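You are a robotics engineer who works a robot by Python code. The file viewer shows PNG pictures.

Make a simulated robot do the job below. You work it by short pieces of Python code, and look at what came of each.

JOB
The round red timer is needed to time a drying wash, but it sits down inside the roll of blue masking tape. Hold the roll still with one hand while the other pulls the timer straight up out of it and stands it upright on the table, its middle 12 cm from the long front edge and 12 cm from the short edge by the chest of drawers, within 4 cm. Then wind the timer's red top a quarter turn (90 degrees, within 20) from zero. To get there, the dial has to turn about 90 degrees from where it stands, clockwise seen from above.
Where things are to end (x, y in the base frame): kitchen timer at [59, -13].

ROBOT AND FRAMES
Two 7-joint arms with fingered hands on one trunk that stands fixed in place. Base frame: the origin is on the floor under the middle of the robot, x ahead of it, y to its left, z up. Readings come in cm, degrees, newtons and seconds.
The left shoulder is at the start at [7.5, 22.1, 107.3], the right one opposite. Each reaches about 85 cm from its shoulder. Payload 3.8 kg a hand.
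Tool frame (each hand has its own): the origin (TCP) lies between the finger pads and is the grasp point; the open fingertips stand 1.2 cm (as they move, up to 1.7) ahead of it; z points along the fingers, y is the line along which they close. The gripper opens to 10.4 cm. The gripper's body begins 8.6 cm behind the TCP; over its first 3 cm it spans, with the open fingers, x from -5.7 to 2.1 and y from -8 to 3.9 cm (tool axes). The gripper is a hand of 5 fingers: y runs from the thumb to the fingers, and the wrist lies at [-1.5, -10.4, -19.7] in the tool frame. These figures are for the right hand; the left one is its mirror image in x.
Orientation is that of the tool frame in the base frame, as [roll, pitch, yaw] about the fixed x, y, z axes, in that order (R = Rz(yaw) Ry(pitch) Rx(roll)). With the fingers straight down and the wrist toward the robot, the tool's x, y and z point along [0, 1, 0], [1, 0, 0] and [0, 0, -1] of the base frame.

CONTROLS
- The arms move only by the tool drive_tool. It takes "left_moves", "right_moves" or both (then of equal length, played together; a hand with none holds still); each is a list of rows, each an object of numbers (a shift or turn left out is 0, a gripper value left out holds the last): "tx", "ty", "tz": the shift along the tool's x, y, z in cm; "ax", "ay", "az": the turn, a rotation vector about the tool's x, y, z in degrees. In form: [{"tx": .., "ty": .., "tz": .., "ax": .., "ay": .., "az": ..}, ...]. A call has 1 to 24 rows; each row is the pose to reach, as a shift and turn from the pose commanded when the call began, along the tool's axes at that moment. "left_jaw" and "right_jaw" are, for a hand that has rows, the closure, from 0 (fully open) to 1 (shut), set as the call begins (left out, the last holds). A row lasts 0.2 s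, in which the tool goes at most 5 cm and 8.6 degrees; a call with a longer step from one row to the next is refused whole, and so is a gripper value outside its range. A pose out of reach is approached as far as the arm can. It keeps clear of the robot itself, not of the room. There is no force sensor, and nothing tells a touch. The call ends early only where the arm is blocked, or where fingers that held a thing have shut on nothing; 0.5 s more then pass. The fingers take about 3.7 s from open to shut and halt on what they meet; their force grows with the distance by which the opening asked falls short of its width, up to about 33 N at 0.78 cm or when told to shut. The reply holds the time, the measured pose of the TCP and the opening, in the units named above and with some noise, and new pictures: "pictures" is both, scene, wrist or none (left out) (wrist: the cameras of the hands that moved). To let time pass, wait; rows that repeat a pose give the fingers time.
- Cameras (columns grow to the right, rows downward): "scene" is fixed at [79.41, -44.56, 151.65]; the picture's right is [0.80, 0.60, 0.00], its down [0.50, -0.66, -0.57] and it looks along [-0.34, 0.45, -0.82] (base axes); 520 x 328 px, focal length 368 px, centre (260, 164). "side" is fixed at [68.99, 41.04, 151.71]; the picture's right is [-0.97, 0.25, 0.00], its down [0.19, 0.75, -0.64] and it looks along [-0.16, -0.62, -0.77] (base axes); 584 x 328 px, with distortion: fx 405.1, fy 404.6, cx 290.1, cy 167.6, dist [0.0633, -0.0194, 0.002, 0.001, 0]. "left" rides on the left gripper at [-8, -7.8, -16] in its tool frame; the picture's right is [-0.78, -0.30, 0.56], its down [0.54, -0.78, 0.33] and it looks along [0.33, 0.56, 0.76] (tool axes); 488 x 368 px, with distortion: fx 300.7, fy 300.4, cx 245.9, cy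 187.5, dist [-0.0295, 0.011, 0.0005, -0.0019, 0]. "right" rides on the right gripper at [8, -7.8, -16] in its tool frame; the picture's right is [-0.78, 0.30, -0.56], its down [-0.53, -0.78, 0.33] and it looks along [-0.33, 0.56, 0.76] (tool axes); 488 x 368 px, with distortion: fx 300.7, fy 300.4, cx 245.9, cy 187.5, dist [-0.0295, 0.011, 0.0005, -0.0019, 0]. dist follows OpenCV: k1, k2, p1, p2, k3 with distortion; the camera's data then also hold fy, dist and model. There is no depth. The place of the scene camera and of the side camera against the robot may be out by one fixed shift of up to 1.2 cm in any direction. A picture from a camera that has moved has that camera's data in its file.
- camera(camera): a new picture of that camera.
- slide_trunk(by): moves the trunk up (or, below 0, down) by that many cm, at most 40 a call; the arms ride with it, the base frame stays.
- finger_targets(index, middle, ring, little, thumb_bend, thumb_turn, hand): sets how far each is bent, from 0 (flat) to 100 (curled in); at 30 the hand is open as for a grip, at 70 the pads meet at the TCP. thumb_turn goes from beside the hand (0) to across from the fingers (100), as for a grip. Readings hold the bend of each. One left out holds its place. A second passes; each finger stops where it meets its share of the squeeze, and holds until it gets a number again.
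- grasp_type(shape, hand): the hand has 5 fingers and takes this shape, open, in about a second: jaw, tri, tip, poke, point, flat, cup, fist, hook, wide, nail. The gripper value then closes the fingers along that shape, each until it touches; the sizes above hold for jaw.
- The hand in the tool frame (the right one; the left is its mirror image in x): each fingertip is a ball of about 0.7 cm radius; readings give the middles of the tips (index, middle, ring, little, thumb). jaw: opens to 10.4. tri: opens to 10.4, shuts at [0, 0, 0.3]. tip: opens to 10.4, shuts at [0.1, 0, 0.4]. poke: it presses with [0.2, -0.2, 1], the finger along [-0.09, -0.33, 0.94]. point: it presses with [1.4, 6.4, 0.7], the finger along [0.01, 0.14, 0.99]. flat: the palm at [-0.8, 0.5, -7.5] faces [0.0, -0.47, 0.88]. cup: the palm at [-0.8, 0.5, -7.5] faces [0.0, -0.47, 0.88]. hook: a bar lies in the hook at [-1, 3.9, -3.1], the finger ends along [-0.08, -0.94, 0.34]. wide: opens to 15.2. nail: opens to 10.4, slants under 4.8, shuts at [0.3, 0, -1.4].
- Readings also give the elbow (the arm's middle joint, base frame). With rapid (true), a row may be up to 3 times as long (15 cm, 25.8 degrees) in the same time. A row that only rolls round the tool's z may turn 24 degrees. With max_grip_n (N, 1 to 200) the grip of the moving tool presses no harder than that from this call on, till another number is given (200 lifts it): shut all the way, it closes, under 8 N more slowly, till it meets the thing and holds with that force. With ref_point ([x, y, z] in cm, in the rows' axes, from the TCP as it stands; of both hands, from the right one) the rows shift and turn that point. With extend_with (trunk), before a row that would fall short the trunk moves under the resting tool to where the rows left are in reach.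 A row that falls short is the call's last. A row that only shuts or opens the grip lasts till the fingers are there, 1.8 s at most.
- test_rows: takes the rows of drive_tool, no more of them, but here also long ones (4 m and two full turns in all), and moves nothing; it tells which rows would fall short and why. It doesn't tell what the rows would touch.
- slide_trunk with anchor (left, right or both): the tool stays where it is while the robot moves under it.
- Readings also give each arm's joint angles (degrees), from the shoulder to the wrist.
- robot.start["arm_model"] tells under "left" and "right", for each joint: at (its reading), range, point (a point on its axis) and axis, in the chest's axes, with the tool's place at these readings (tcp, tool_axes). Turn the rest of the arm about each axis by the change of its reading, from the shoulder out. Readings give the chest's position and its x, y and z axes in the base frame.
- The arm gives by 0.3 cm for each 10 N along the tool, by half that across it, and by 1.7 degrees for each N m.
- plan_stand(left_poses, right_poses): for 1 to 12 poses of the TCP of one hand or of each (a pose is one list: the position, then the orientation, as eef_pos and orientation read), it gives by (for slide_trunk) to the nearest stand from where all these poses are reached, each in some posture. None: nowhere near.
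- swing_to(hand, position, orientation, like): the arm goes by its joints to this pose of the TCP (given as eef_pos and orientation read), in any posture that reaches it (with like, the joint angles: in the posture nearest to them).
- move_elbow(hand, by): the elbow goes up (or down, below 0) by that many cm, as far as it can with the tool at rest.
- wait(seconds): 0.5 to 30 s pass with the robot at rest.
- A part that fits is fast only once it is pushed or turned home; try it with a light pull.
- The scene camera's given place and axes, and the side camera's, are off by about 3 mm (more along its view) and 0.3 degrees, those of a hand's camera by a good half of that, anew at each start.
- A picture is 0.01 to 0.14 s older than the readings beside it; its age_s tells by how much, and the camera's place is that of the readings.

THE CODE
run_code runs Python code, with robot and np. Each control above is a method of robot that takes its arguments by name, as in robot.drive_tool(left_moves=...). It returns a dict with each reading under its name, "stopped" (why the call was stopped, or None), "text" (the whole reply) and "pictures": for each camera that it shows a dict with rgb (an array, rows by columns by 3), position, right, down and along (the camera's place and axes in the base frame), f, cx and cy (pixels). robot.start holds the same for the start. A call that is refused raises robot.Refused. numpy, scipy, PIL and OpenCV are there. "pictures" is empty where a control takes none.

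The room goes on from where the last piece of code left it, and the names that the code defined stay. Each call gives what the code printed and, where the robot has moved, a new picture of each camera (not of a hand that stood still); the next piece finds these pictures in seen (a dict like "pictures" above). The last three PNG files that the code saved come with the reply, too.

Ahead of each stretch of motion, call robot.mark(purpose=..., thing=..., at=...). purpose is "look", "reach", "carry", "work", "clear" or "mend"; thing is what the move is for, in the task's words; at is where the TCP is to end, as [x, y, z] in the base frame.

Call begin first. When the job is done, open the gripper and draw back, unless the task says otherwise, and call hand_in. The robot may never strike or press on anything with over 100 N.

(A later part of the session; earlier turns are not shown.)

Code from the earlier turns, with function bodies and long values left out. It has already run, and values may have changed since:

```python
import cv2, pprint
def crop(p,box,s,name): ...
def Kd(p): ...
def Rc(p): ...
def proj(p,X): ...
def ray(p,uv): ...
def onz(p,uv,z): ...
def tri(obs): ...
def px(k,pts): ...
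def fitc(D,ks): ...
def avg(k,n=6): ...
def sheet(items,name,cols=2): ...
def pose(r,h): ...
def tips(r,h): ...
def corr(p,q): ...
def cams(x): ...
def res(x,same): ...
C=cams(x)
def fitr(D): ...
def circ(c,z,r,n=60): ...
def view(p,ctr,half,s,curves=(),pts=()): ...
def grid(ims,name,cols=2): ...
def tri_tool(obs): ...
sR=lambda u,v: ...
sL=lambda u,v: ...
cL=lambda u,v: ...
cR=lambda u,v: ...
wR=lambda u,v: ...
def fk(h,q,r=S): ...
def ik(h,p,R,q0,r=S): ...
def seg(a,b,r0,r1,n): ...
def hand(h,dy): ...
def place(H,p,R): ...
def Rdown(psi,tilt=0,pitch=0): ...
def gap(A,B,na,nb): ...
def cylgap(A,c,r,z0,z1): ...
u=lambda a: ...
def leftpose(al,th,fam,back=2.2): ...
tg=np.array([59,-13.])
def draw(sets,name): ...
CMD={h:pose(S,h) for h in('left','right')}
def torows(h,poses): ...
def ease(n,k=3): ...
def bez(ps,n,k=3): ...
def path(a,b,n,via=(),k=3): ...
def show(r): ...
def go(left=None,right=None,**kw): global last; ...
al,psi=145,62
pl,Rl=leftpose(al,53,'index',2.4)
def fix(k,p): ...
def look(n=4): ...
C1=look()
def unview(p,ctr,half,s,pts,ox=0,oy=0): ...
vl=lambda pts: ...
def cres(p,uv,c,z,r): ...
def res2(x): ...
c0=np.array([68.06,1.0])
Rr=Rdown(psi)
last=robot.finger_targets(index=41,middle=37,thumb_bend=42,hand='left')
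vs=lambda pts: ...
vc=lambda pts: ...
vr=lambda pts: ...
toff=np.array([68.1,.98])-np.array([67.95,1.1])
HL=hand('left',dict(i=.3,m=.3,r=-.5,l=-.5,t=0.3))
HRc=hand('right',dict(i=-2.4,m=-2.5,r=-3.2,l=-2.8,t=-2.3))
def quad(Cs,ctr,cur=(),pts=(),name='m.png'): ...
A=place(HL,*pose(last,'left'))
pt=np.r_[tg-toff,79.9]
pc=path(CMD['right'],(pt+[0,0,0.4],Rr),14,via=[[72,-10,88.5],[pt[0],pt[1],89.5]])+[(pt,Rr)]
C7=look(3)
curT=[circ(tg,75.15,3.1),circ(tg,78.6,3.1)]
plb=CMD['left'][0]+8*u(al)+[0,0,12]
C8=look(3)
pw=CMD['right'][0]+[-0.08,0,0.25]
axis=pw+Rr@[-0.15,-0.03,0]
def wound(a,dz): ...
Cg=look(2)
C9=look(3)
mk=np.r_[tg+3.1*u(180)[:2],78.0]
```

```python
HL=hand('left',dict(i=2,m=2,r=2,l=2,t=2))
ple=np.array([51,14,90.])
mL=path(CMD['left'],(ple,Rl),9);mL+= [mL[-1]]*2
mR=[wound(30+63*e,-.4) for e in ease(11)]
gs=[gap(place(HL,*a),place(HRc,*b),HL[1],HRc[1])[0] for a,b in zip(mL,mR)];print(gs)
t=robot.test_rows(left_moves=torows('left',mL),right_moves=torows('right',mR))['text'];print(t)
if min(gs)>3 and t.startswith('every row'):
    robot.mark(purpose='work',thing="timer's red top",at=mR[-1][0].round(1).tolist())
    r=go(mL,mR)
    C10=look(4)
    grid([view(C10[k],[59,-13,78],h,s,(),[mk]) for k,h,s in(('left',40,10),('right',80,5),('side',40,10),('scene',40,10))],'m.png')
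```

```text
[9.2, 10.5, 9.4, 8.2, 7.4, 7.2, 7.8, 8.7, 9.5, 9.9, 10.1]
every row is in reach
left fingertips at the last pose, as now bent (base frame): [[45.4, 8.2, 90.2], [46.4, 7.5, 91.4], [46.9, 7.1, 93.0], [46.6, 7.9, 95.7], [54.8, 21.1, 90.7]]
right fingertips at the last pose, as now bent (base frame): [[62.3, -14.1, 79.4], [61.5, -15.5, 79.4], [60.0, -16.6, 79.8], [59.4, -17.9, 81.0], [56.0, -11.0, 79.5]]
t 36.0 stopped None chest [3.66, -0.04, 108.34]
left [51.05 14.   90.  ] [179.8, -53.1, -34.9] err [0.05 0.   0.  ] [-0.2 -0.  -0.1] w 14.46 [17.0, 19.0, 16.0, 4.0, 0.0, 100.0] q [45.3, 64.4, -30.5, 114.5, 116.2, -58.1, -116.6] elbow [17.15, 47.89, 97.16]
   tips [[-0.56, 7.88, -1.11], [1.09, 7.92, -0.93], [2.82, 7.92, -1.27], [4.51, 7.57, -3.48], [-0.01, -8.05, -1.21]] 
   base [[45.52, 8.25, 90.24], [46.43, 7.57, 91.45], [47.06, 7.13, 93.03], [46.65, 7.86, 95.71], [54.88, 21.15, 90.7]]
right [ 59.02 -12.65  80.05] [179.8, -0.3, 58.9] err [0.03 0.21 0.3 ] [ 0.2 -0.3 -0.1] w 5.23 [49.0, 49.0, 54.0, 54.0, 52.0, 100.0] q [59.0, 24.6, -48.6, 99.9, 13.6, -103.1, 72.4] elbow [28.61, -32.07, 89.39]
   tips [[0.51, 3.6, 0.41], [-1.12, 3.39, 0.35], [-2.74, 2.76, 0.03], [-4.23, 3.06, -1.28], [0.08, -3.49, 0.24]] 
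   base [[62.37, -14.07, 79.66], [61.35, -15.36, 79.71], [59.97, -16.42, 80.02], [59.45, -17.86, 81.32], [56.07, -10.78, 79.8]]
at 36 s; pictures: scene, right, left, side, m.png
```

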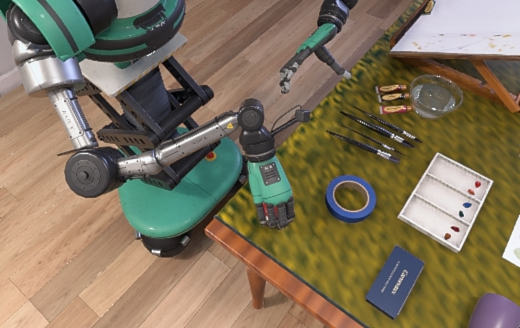

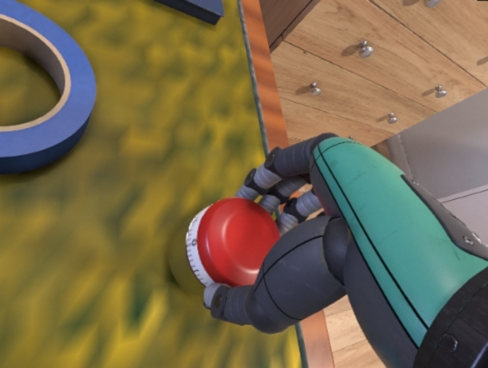

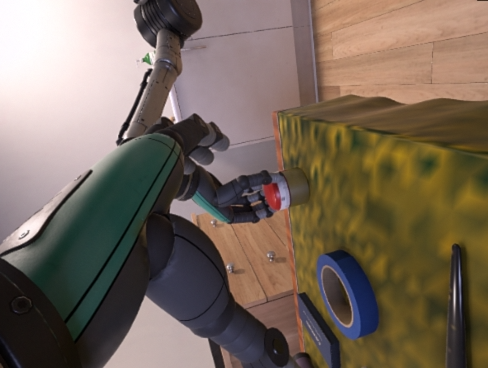

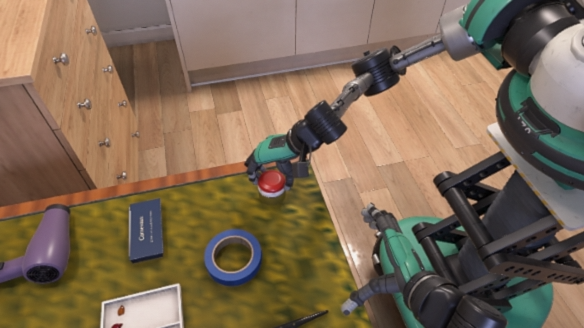

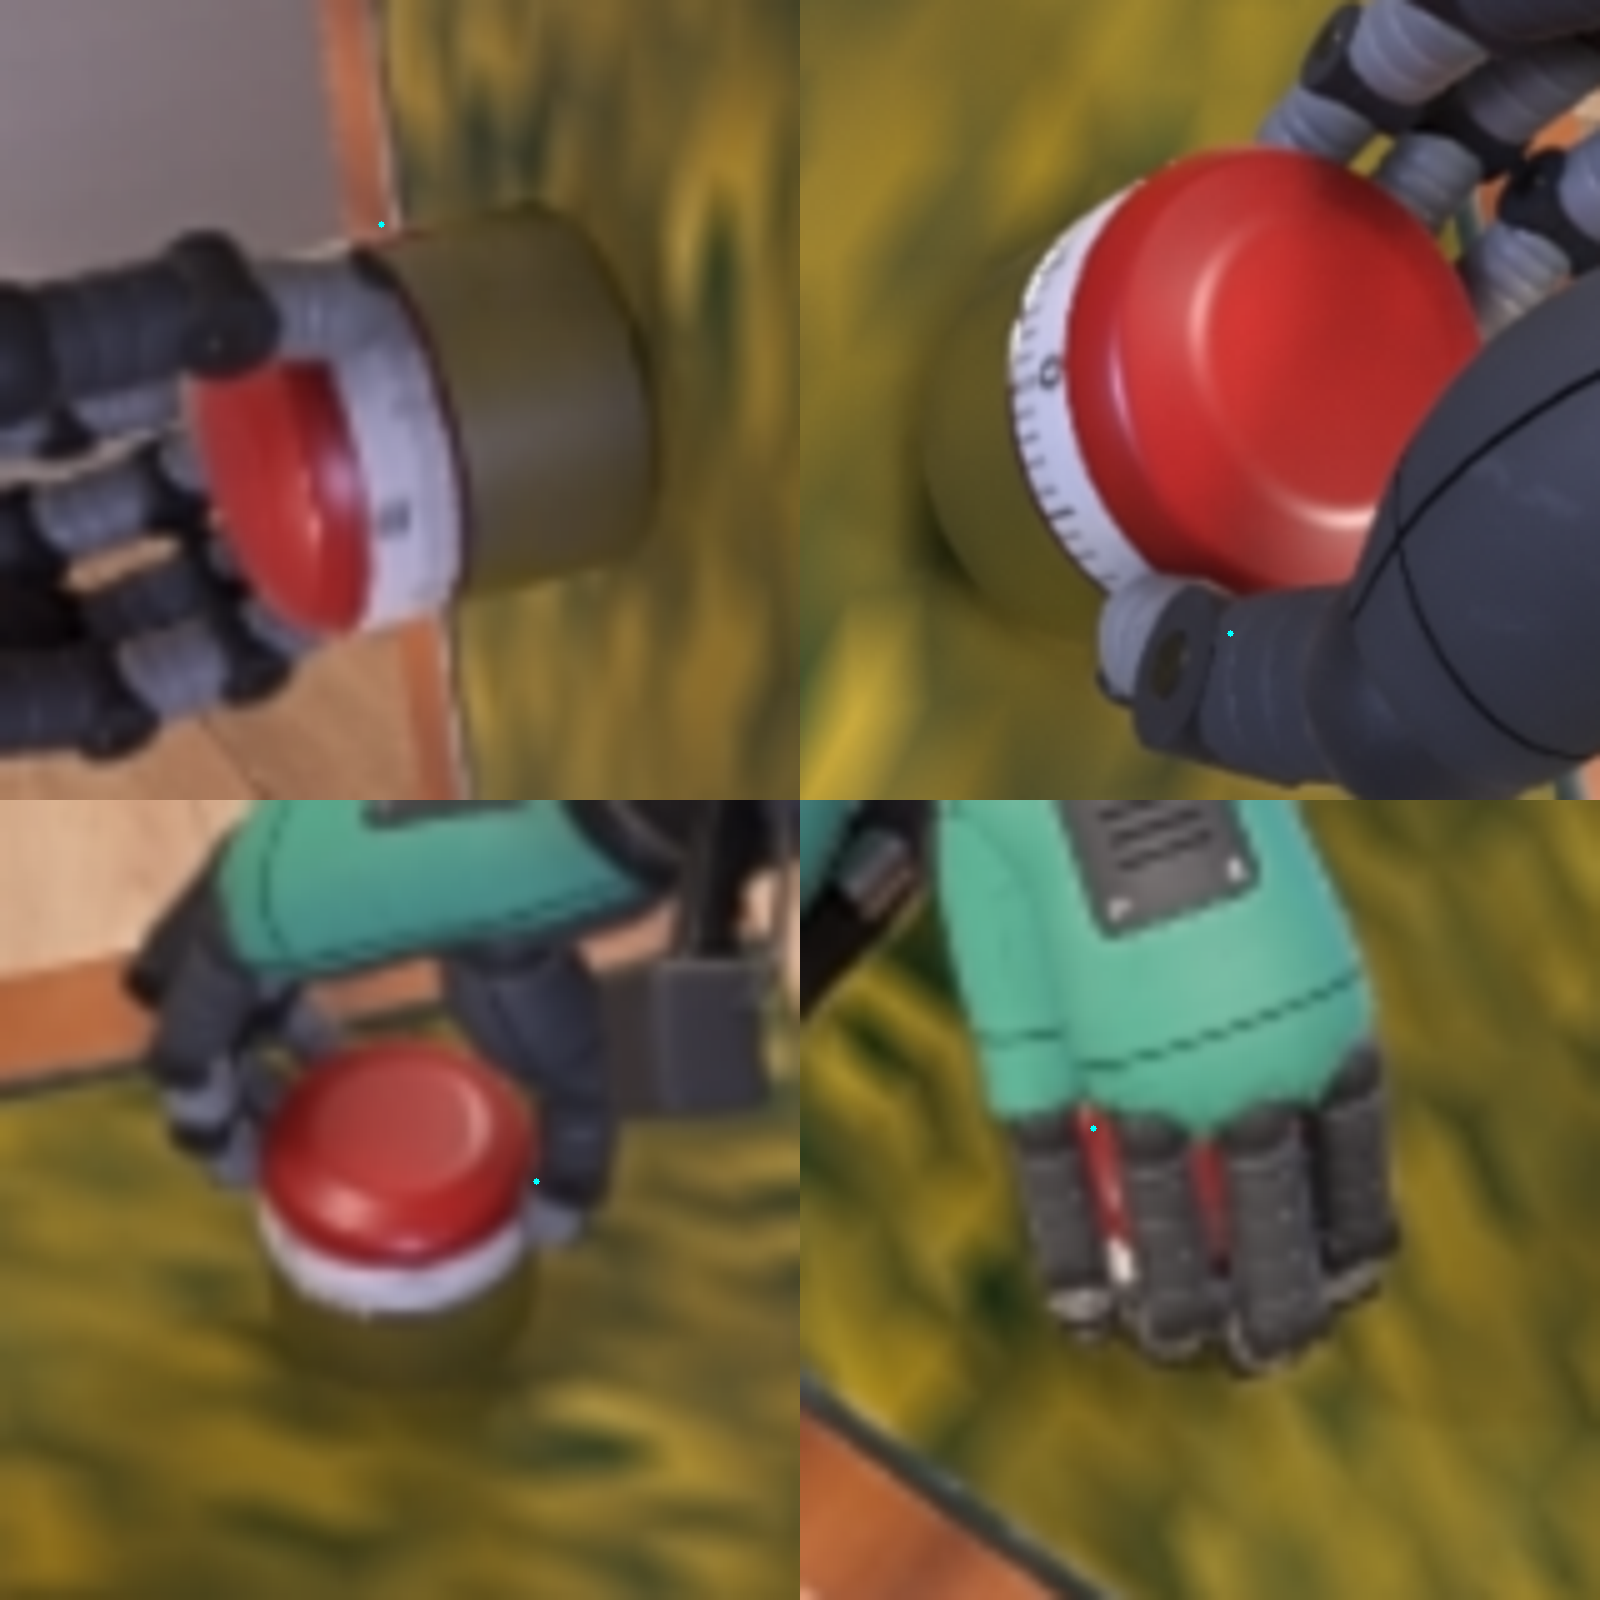

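```python
pe=np.array([48,-20,92.]);a=wound(93,0.0)
mR=[wound(93,-.15),a,a,a]+path(a,(a[0]+[0,0,3.5],a[1]),3,k=1)
mR+=path(mR[-1],(pe,Rdown(5)),9,via=[mR[-1][0]+[0,0,7]],k=2)
t=robot.test_rows(right_moves=torows('right',mR))['text'];print(t)
if t.startswith('every row'):
    robot.mark(purpose='clear',thing='round red timer',at=pe.tolist())
    r=go(right=mR,right_jaw=0.0)
    C11=look(5)
    grid([view(C11[k],[59,-13,78],h,s,(),[mk]) for k,h,s in(('left',40,10),('right',40,10),('side',40,10),('scene',40,10))],'m.png')
```

```text
every row is in reach
right fingertips at the last pose, as now bent (base frame): [[51.5, -19.0, 91.6], [51.5, -20.7, 91.7], [51.1, -22.4, 92.0], [51.4, -23.9, 93.2], [44.5, -20.1, 91.8]]
t 39.5 stopped None chest [3.66, -0.06, 108.2]
left [51.08 13.95 89.99] [179.7, -53.1, -34.8] err [ 0.08 -0.05 -0.01] [-0.2  0.  -0. ] w 14.46 [17.0, 19.0, 16.0, 4.0, 0.0, 100.0] q [45.3, 64.4, -30.5, 114.5, 116.3, -58.1, -116.6] elbow [17.04, 47.61, 96.65]
   tips [[-0.56, 7.88, -1.11], [1.09, 7.92, -0.93], [2.82, 7.92, -1.27], [4.51, 7.57, -3.48], [-0.01, -8.05, -1.21]] 
   base [[45.55, 8.2, 90.23], [46.46, 7.52, 91.44], [47.09, 7.08, 93.03], [46.68, 7.81, 95.71], [54.91, 21.1, 90.68]]
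right [ 47.99 -20.08  92.08] [179.6, 0.1, 95.1] err [-0.01 -0.08  0.08] [-0.1 -0.4  0.1] w 9.64 [30.0, 30.0, 30.0, 31.0, 35.0, 97.0] q [48.8, 50.9, -21.5, 132.9, 48.6, -99.4, 41.7] elbow [21.15, -44.13, 93.28]
   tips [[0.59, 5.81, 0.29], [-1.11, 5.84, 0.42], [-2.85, 5.98, 0.05], [-4.34, 5.61, -1.87], [0.03, -5.88, 0.1]] 
   base [[53.73, -18.98, 91.83], [53.91, -20.67, 91.7], [54.2, -22.39, 92.08], [53.95, -23.9, 94.0], [42.13, -20.57, 91.94]]
at 42 s; pictures: scene, right, side, m.png
```

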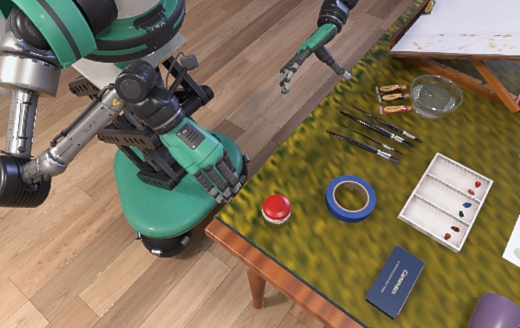

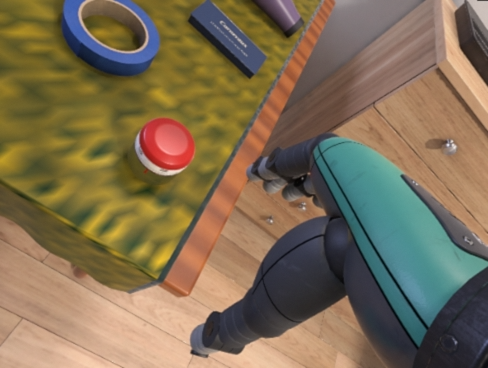

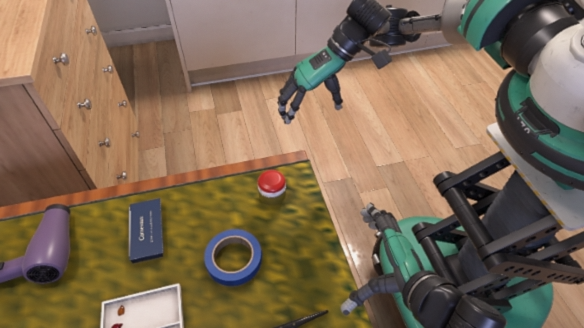

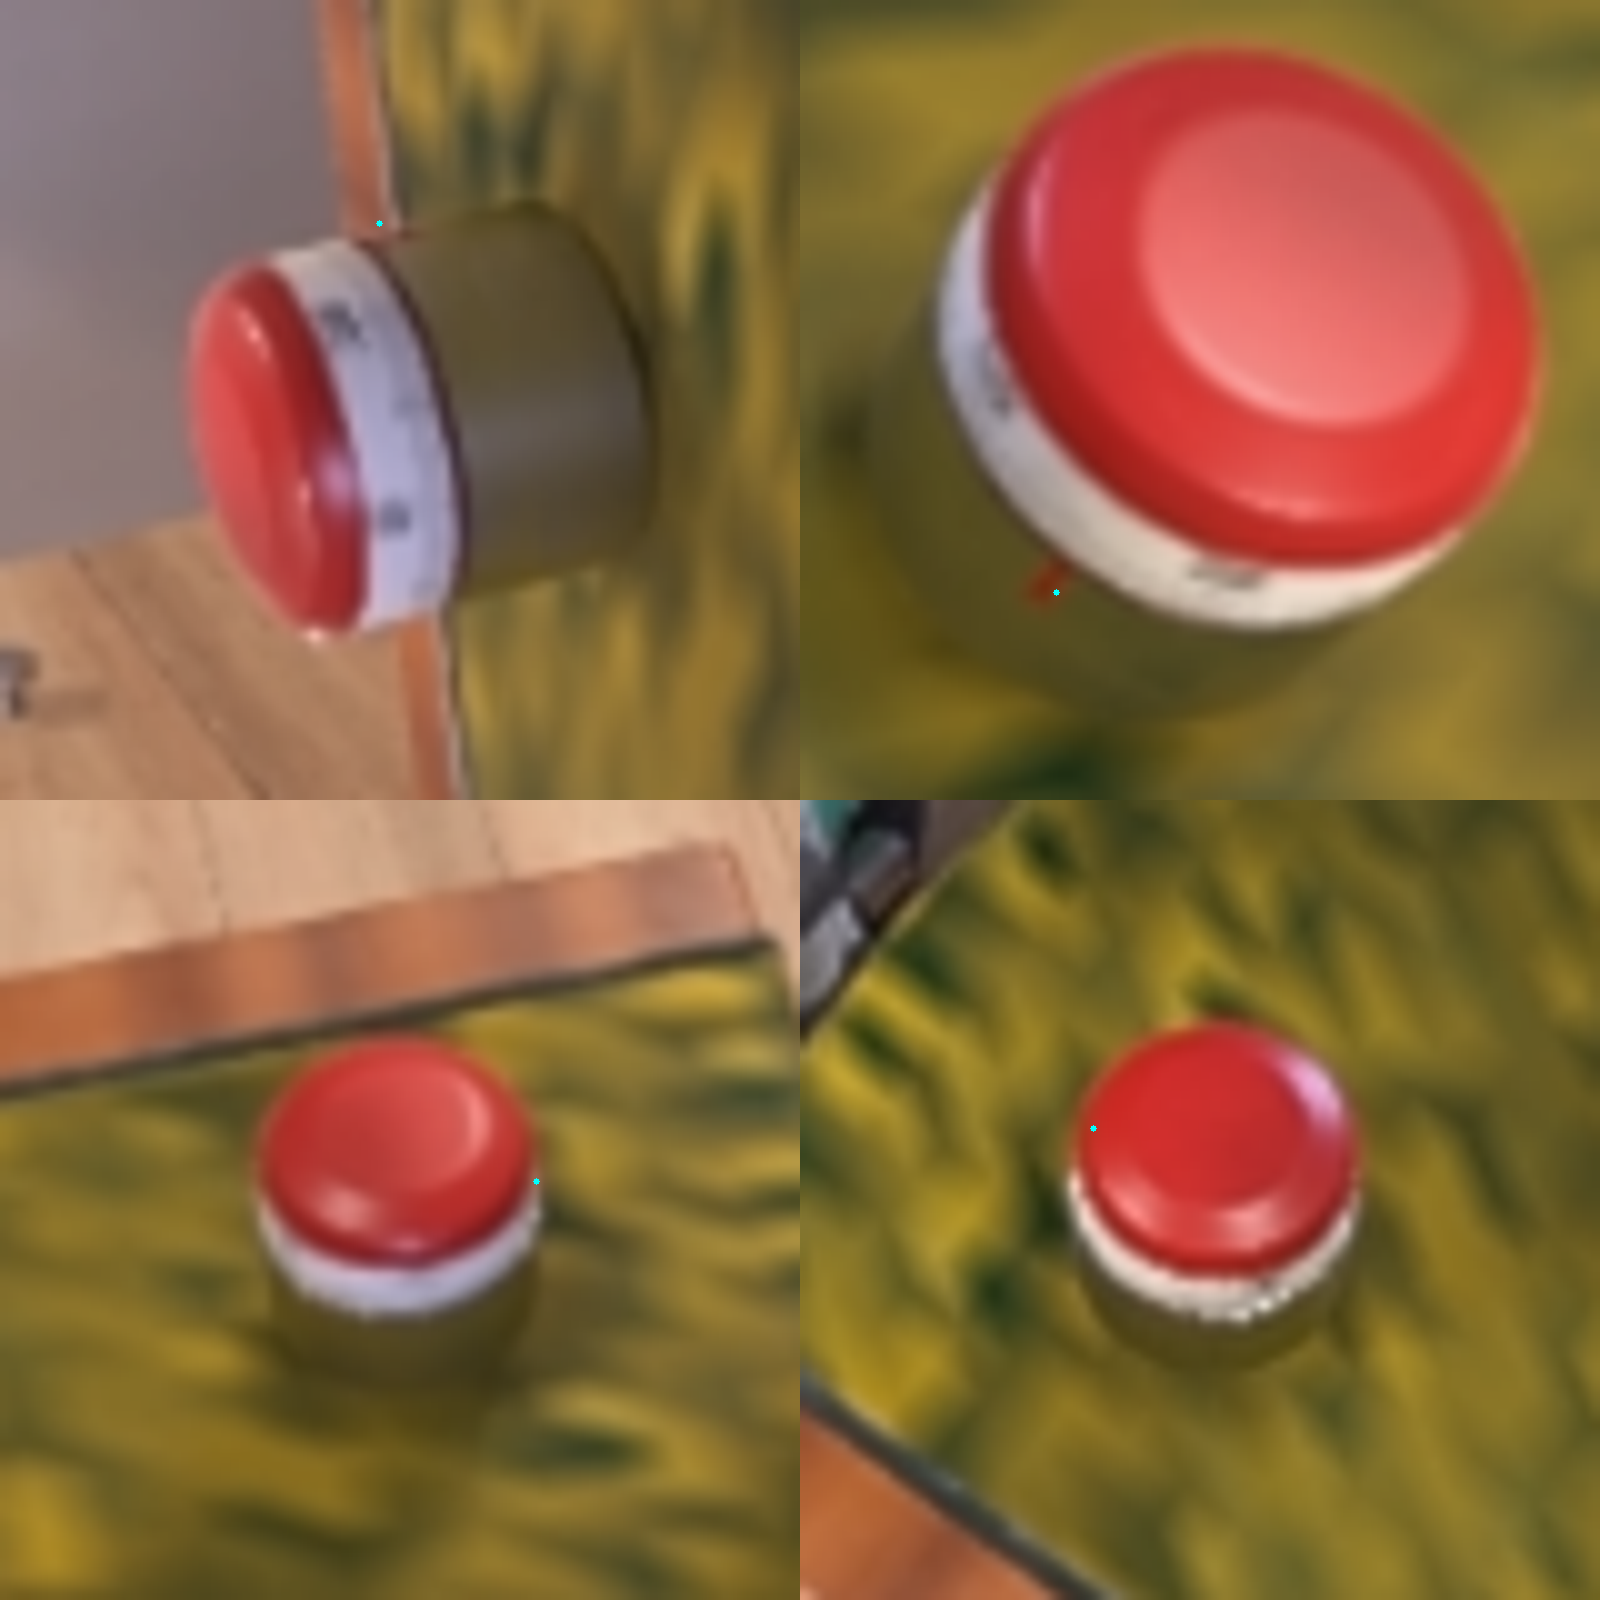

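```python
ctr=[59,-13,78]
U=lambda k,pts,ox,oy:unview(C11[k],ctr,40,10,pts,ox,oy)
T,e=tri([(C11['right'],U('right',(1303,266),800,0)),(C11['side'],U('side',(398,1122),0,800)),(C11['scene'],U('scene',(1218,1132),800,800))]);print('timer top',T.round(2),e)
def az(p,uv,c,r):
    d=ray(p,uv)[0];o=p['position'][:2]-c;A=d[:2]@d[:2];B=o@d[:2];t=(-B-np.sqrt(max(B*B-A*(o@o-r*r),0)))/A;X=o+t*d[:2];return round(float(np.degrees(np.arctan2(X[1],X[0]))%360),1)
cR_=onz(C11['right'],U('right',(1303,266),800,0),T[2])[0,:2]
a10,am,a20=[az(C11['right'],U('right',q,800,0),cR_,3.08) for q in((995,385),(1050,583),(1228,578))];print(a10,am,a20,'dial',60+60*(am-a10)/(a20-a10))
def topdown(p,c,z):
    g=np.linspace(8,-8,640);X,Y=np.meshgrid(g,g,indexing='ij');Q=proj(p,np.c_[c[0]+X.ravel(),c[1]+Y.ravel(),np.full(X.size,z)]).reshape(640,640,2).astype('float32')-.5
    return cv2.remap(np.clip(p['rgb'],0,255).astype('uint8'),Q[...,0],Q[...,1],cv2.INTER_CUBIC)
def unroll(p,c):
    a,z=np.meshgrid(np.radians(np.linspace(120,240,1200)),np.linspace(78.2,74.4,220));Q=proj(p,np.c_[c[0]+5.6*np.cos(a).ravel(),c[1]+5.6*np.sin(a).ravel(),z.ravel()]).reshape(220,1200,2).astype('float32')-.5
    return cv2.remap((255*(np.clip(p['rgb'],0,255)/255)**.55).astype('uint8'),Q[...,0],Q[...,1],cv2.INTER_CUBIC)
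grid([unroll(C1['left'],c0),unroll(C8['left'],[69.6,1.2]),unroll(C['right'],c0),unroll(C11['right'],[69.6,1.3])],'u.png',1)
grid([topdown(C['scene'],c0,77.6),topdown(C11['scene'],c0,77.6)],'t.png')
sheet([(Cs[k],(0,0,584,328),1) for k in('scene','side') for Cs in (C,C11)],'s.png')
```

```text
timer top [ 59.06 -12.87  81.26] [array([ 0.2, -0.3]), array([-0.1,  0.2]), array([-0.3, -0.1])]
147.7 180.3 206.9 dial 93.04054054054055
at 42 s; pictures: u.png, t.png, s.png
```

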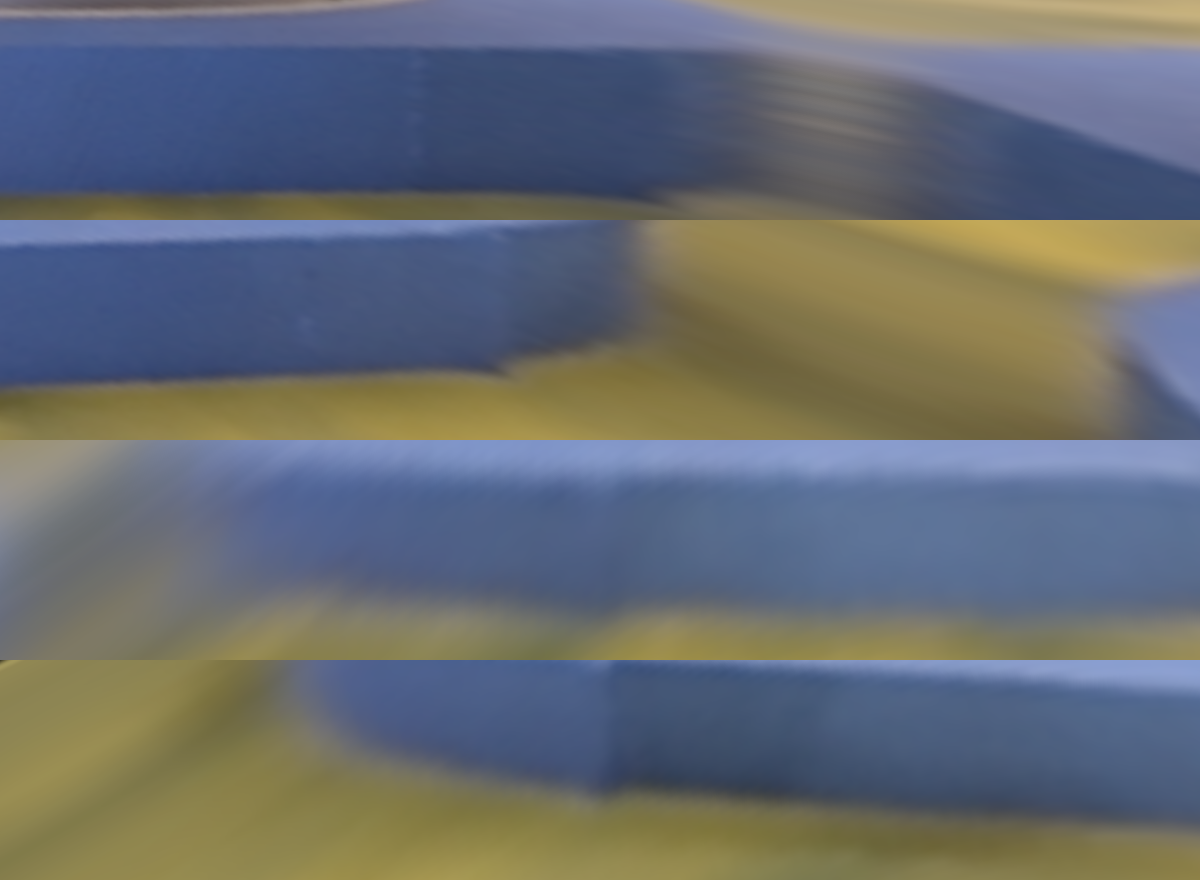

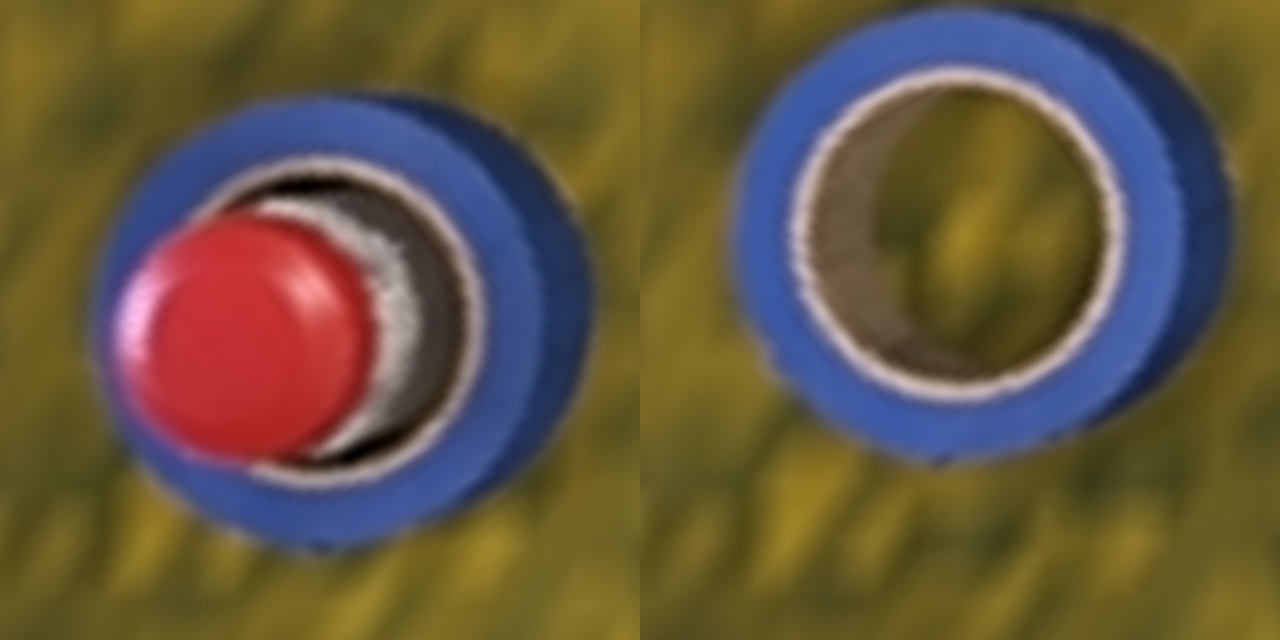

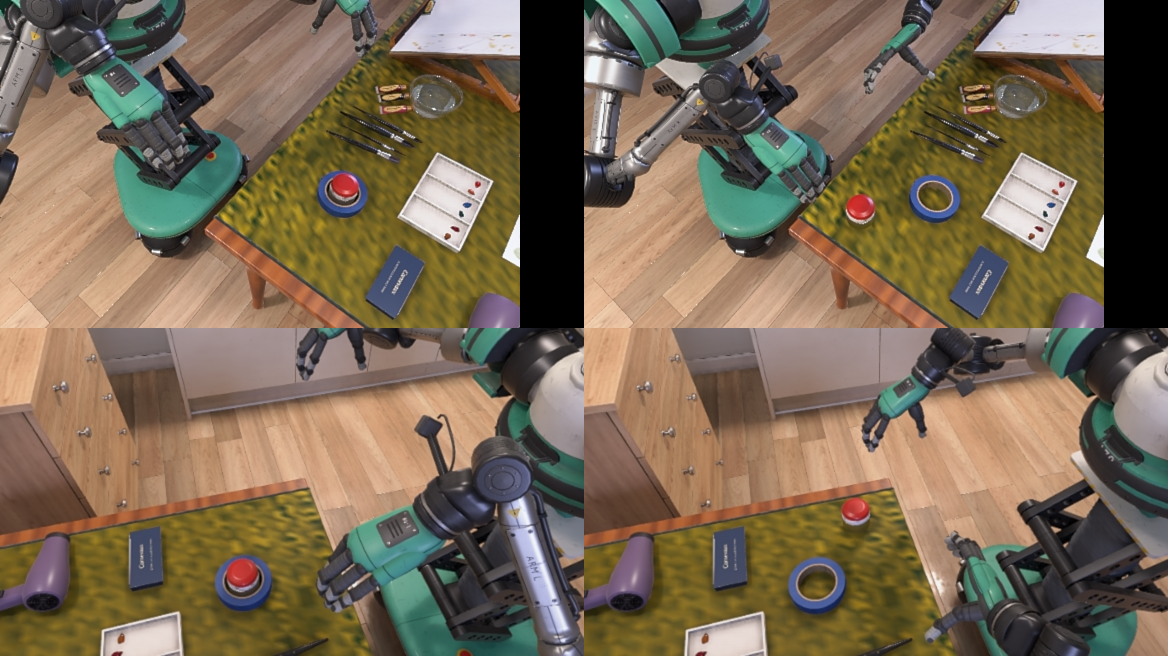

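Request:
hand_in()

```text
Handed in.
```

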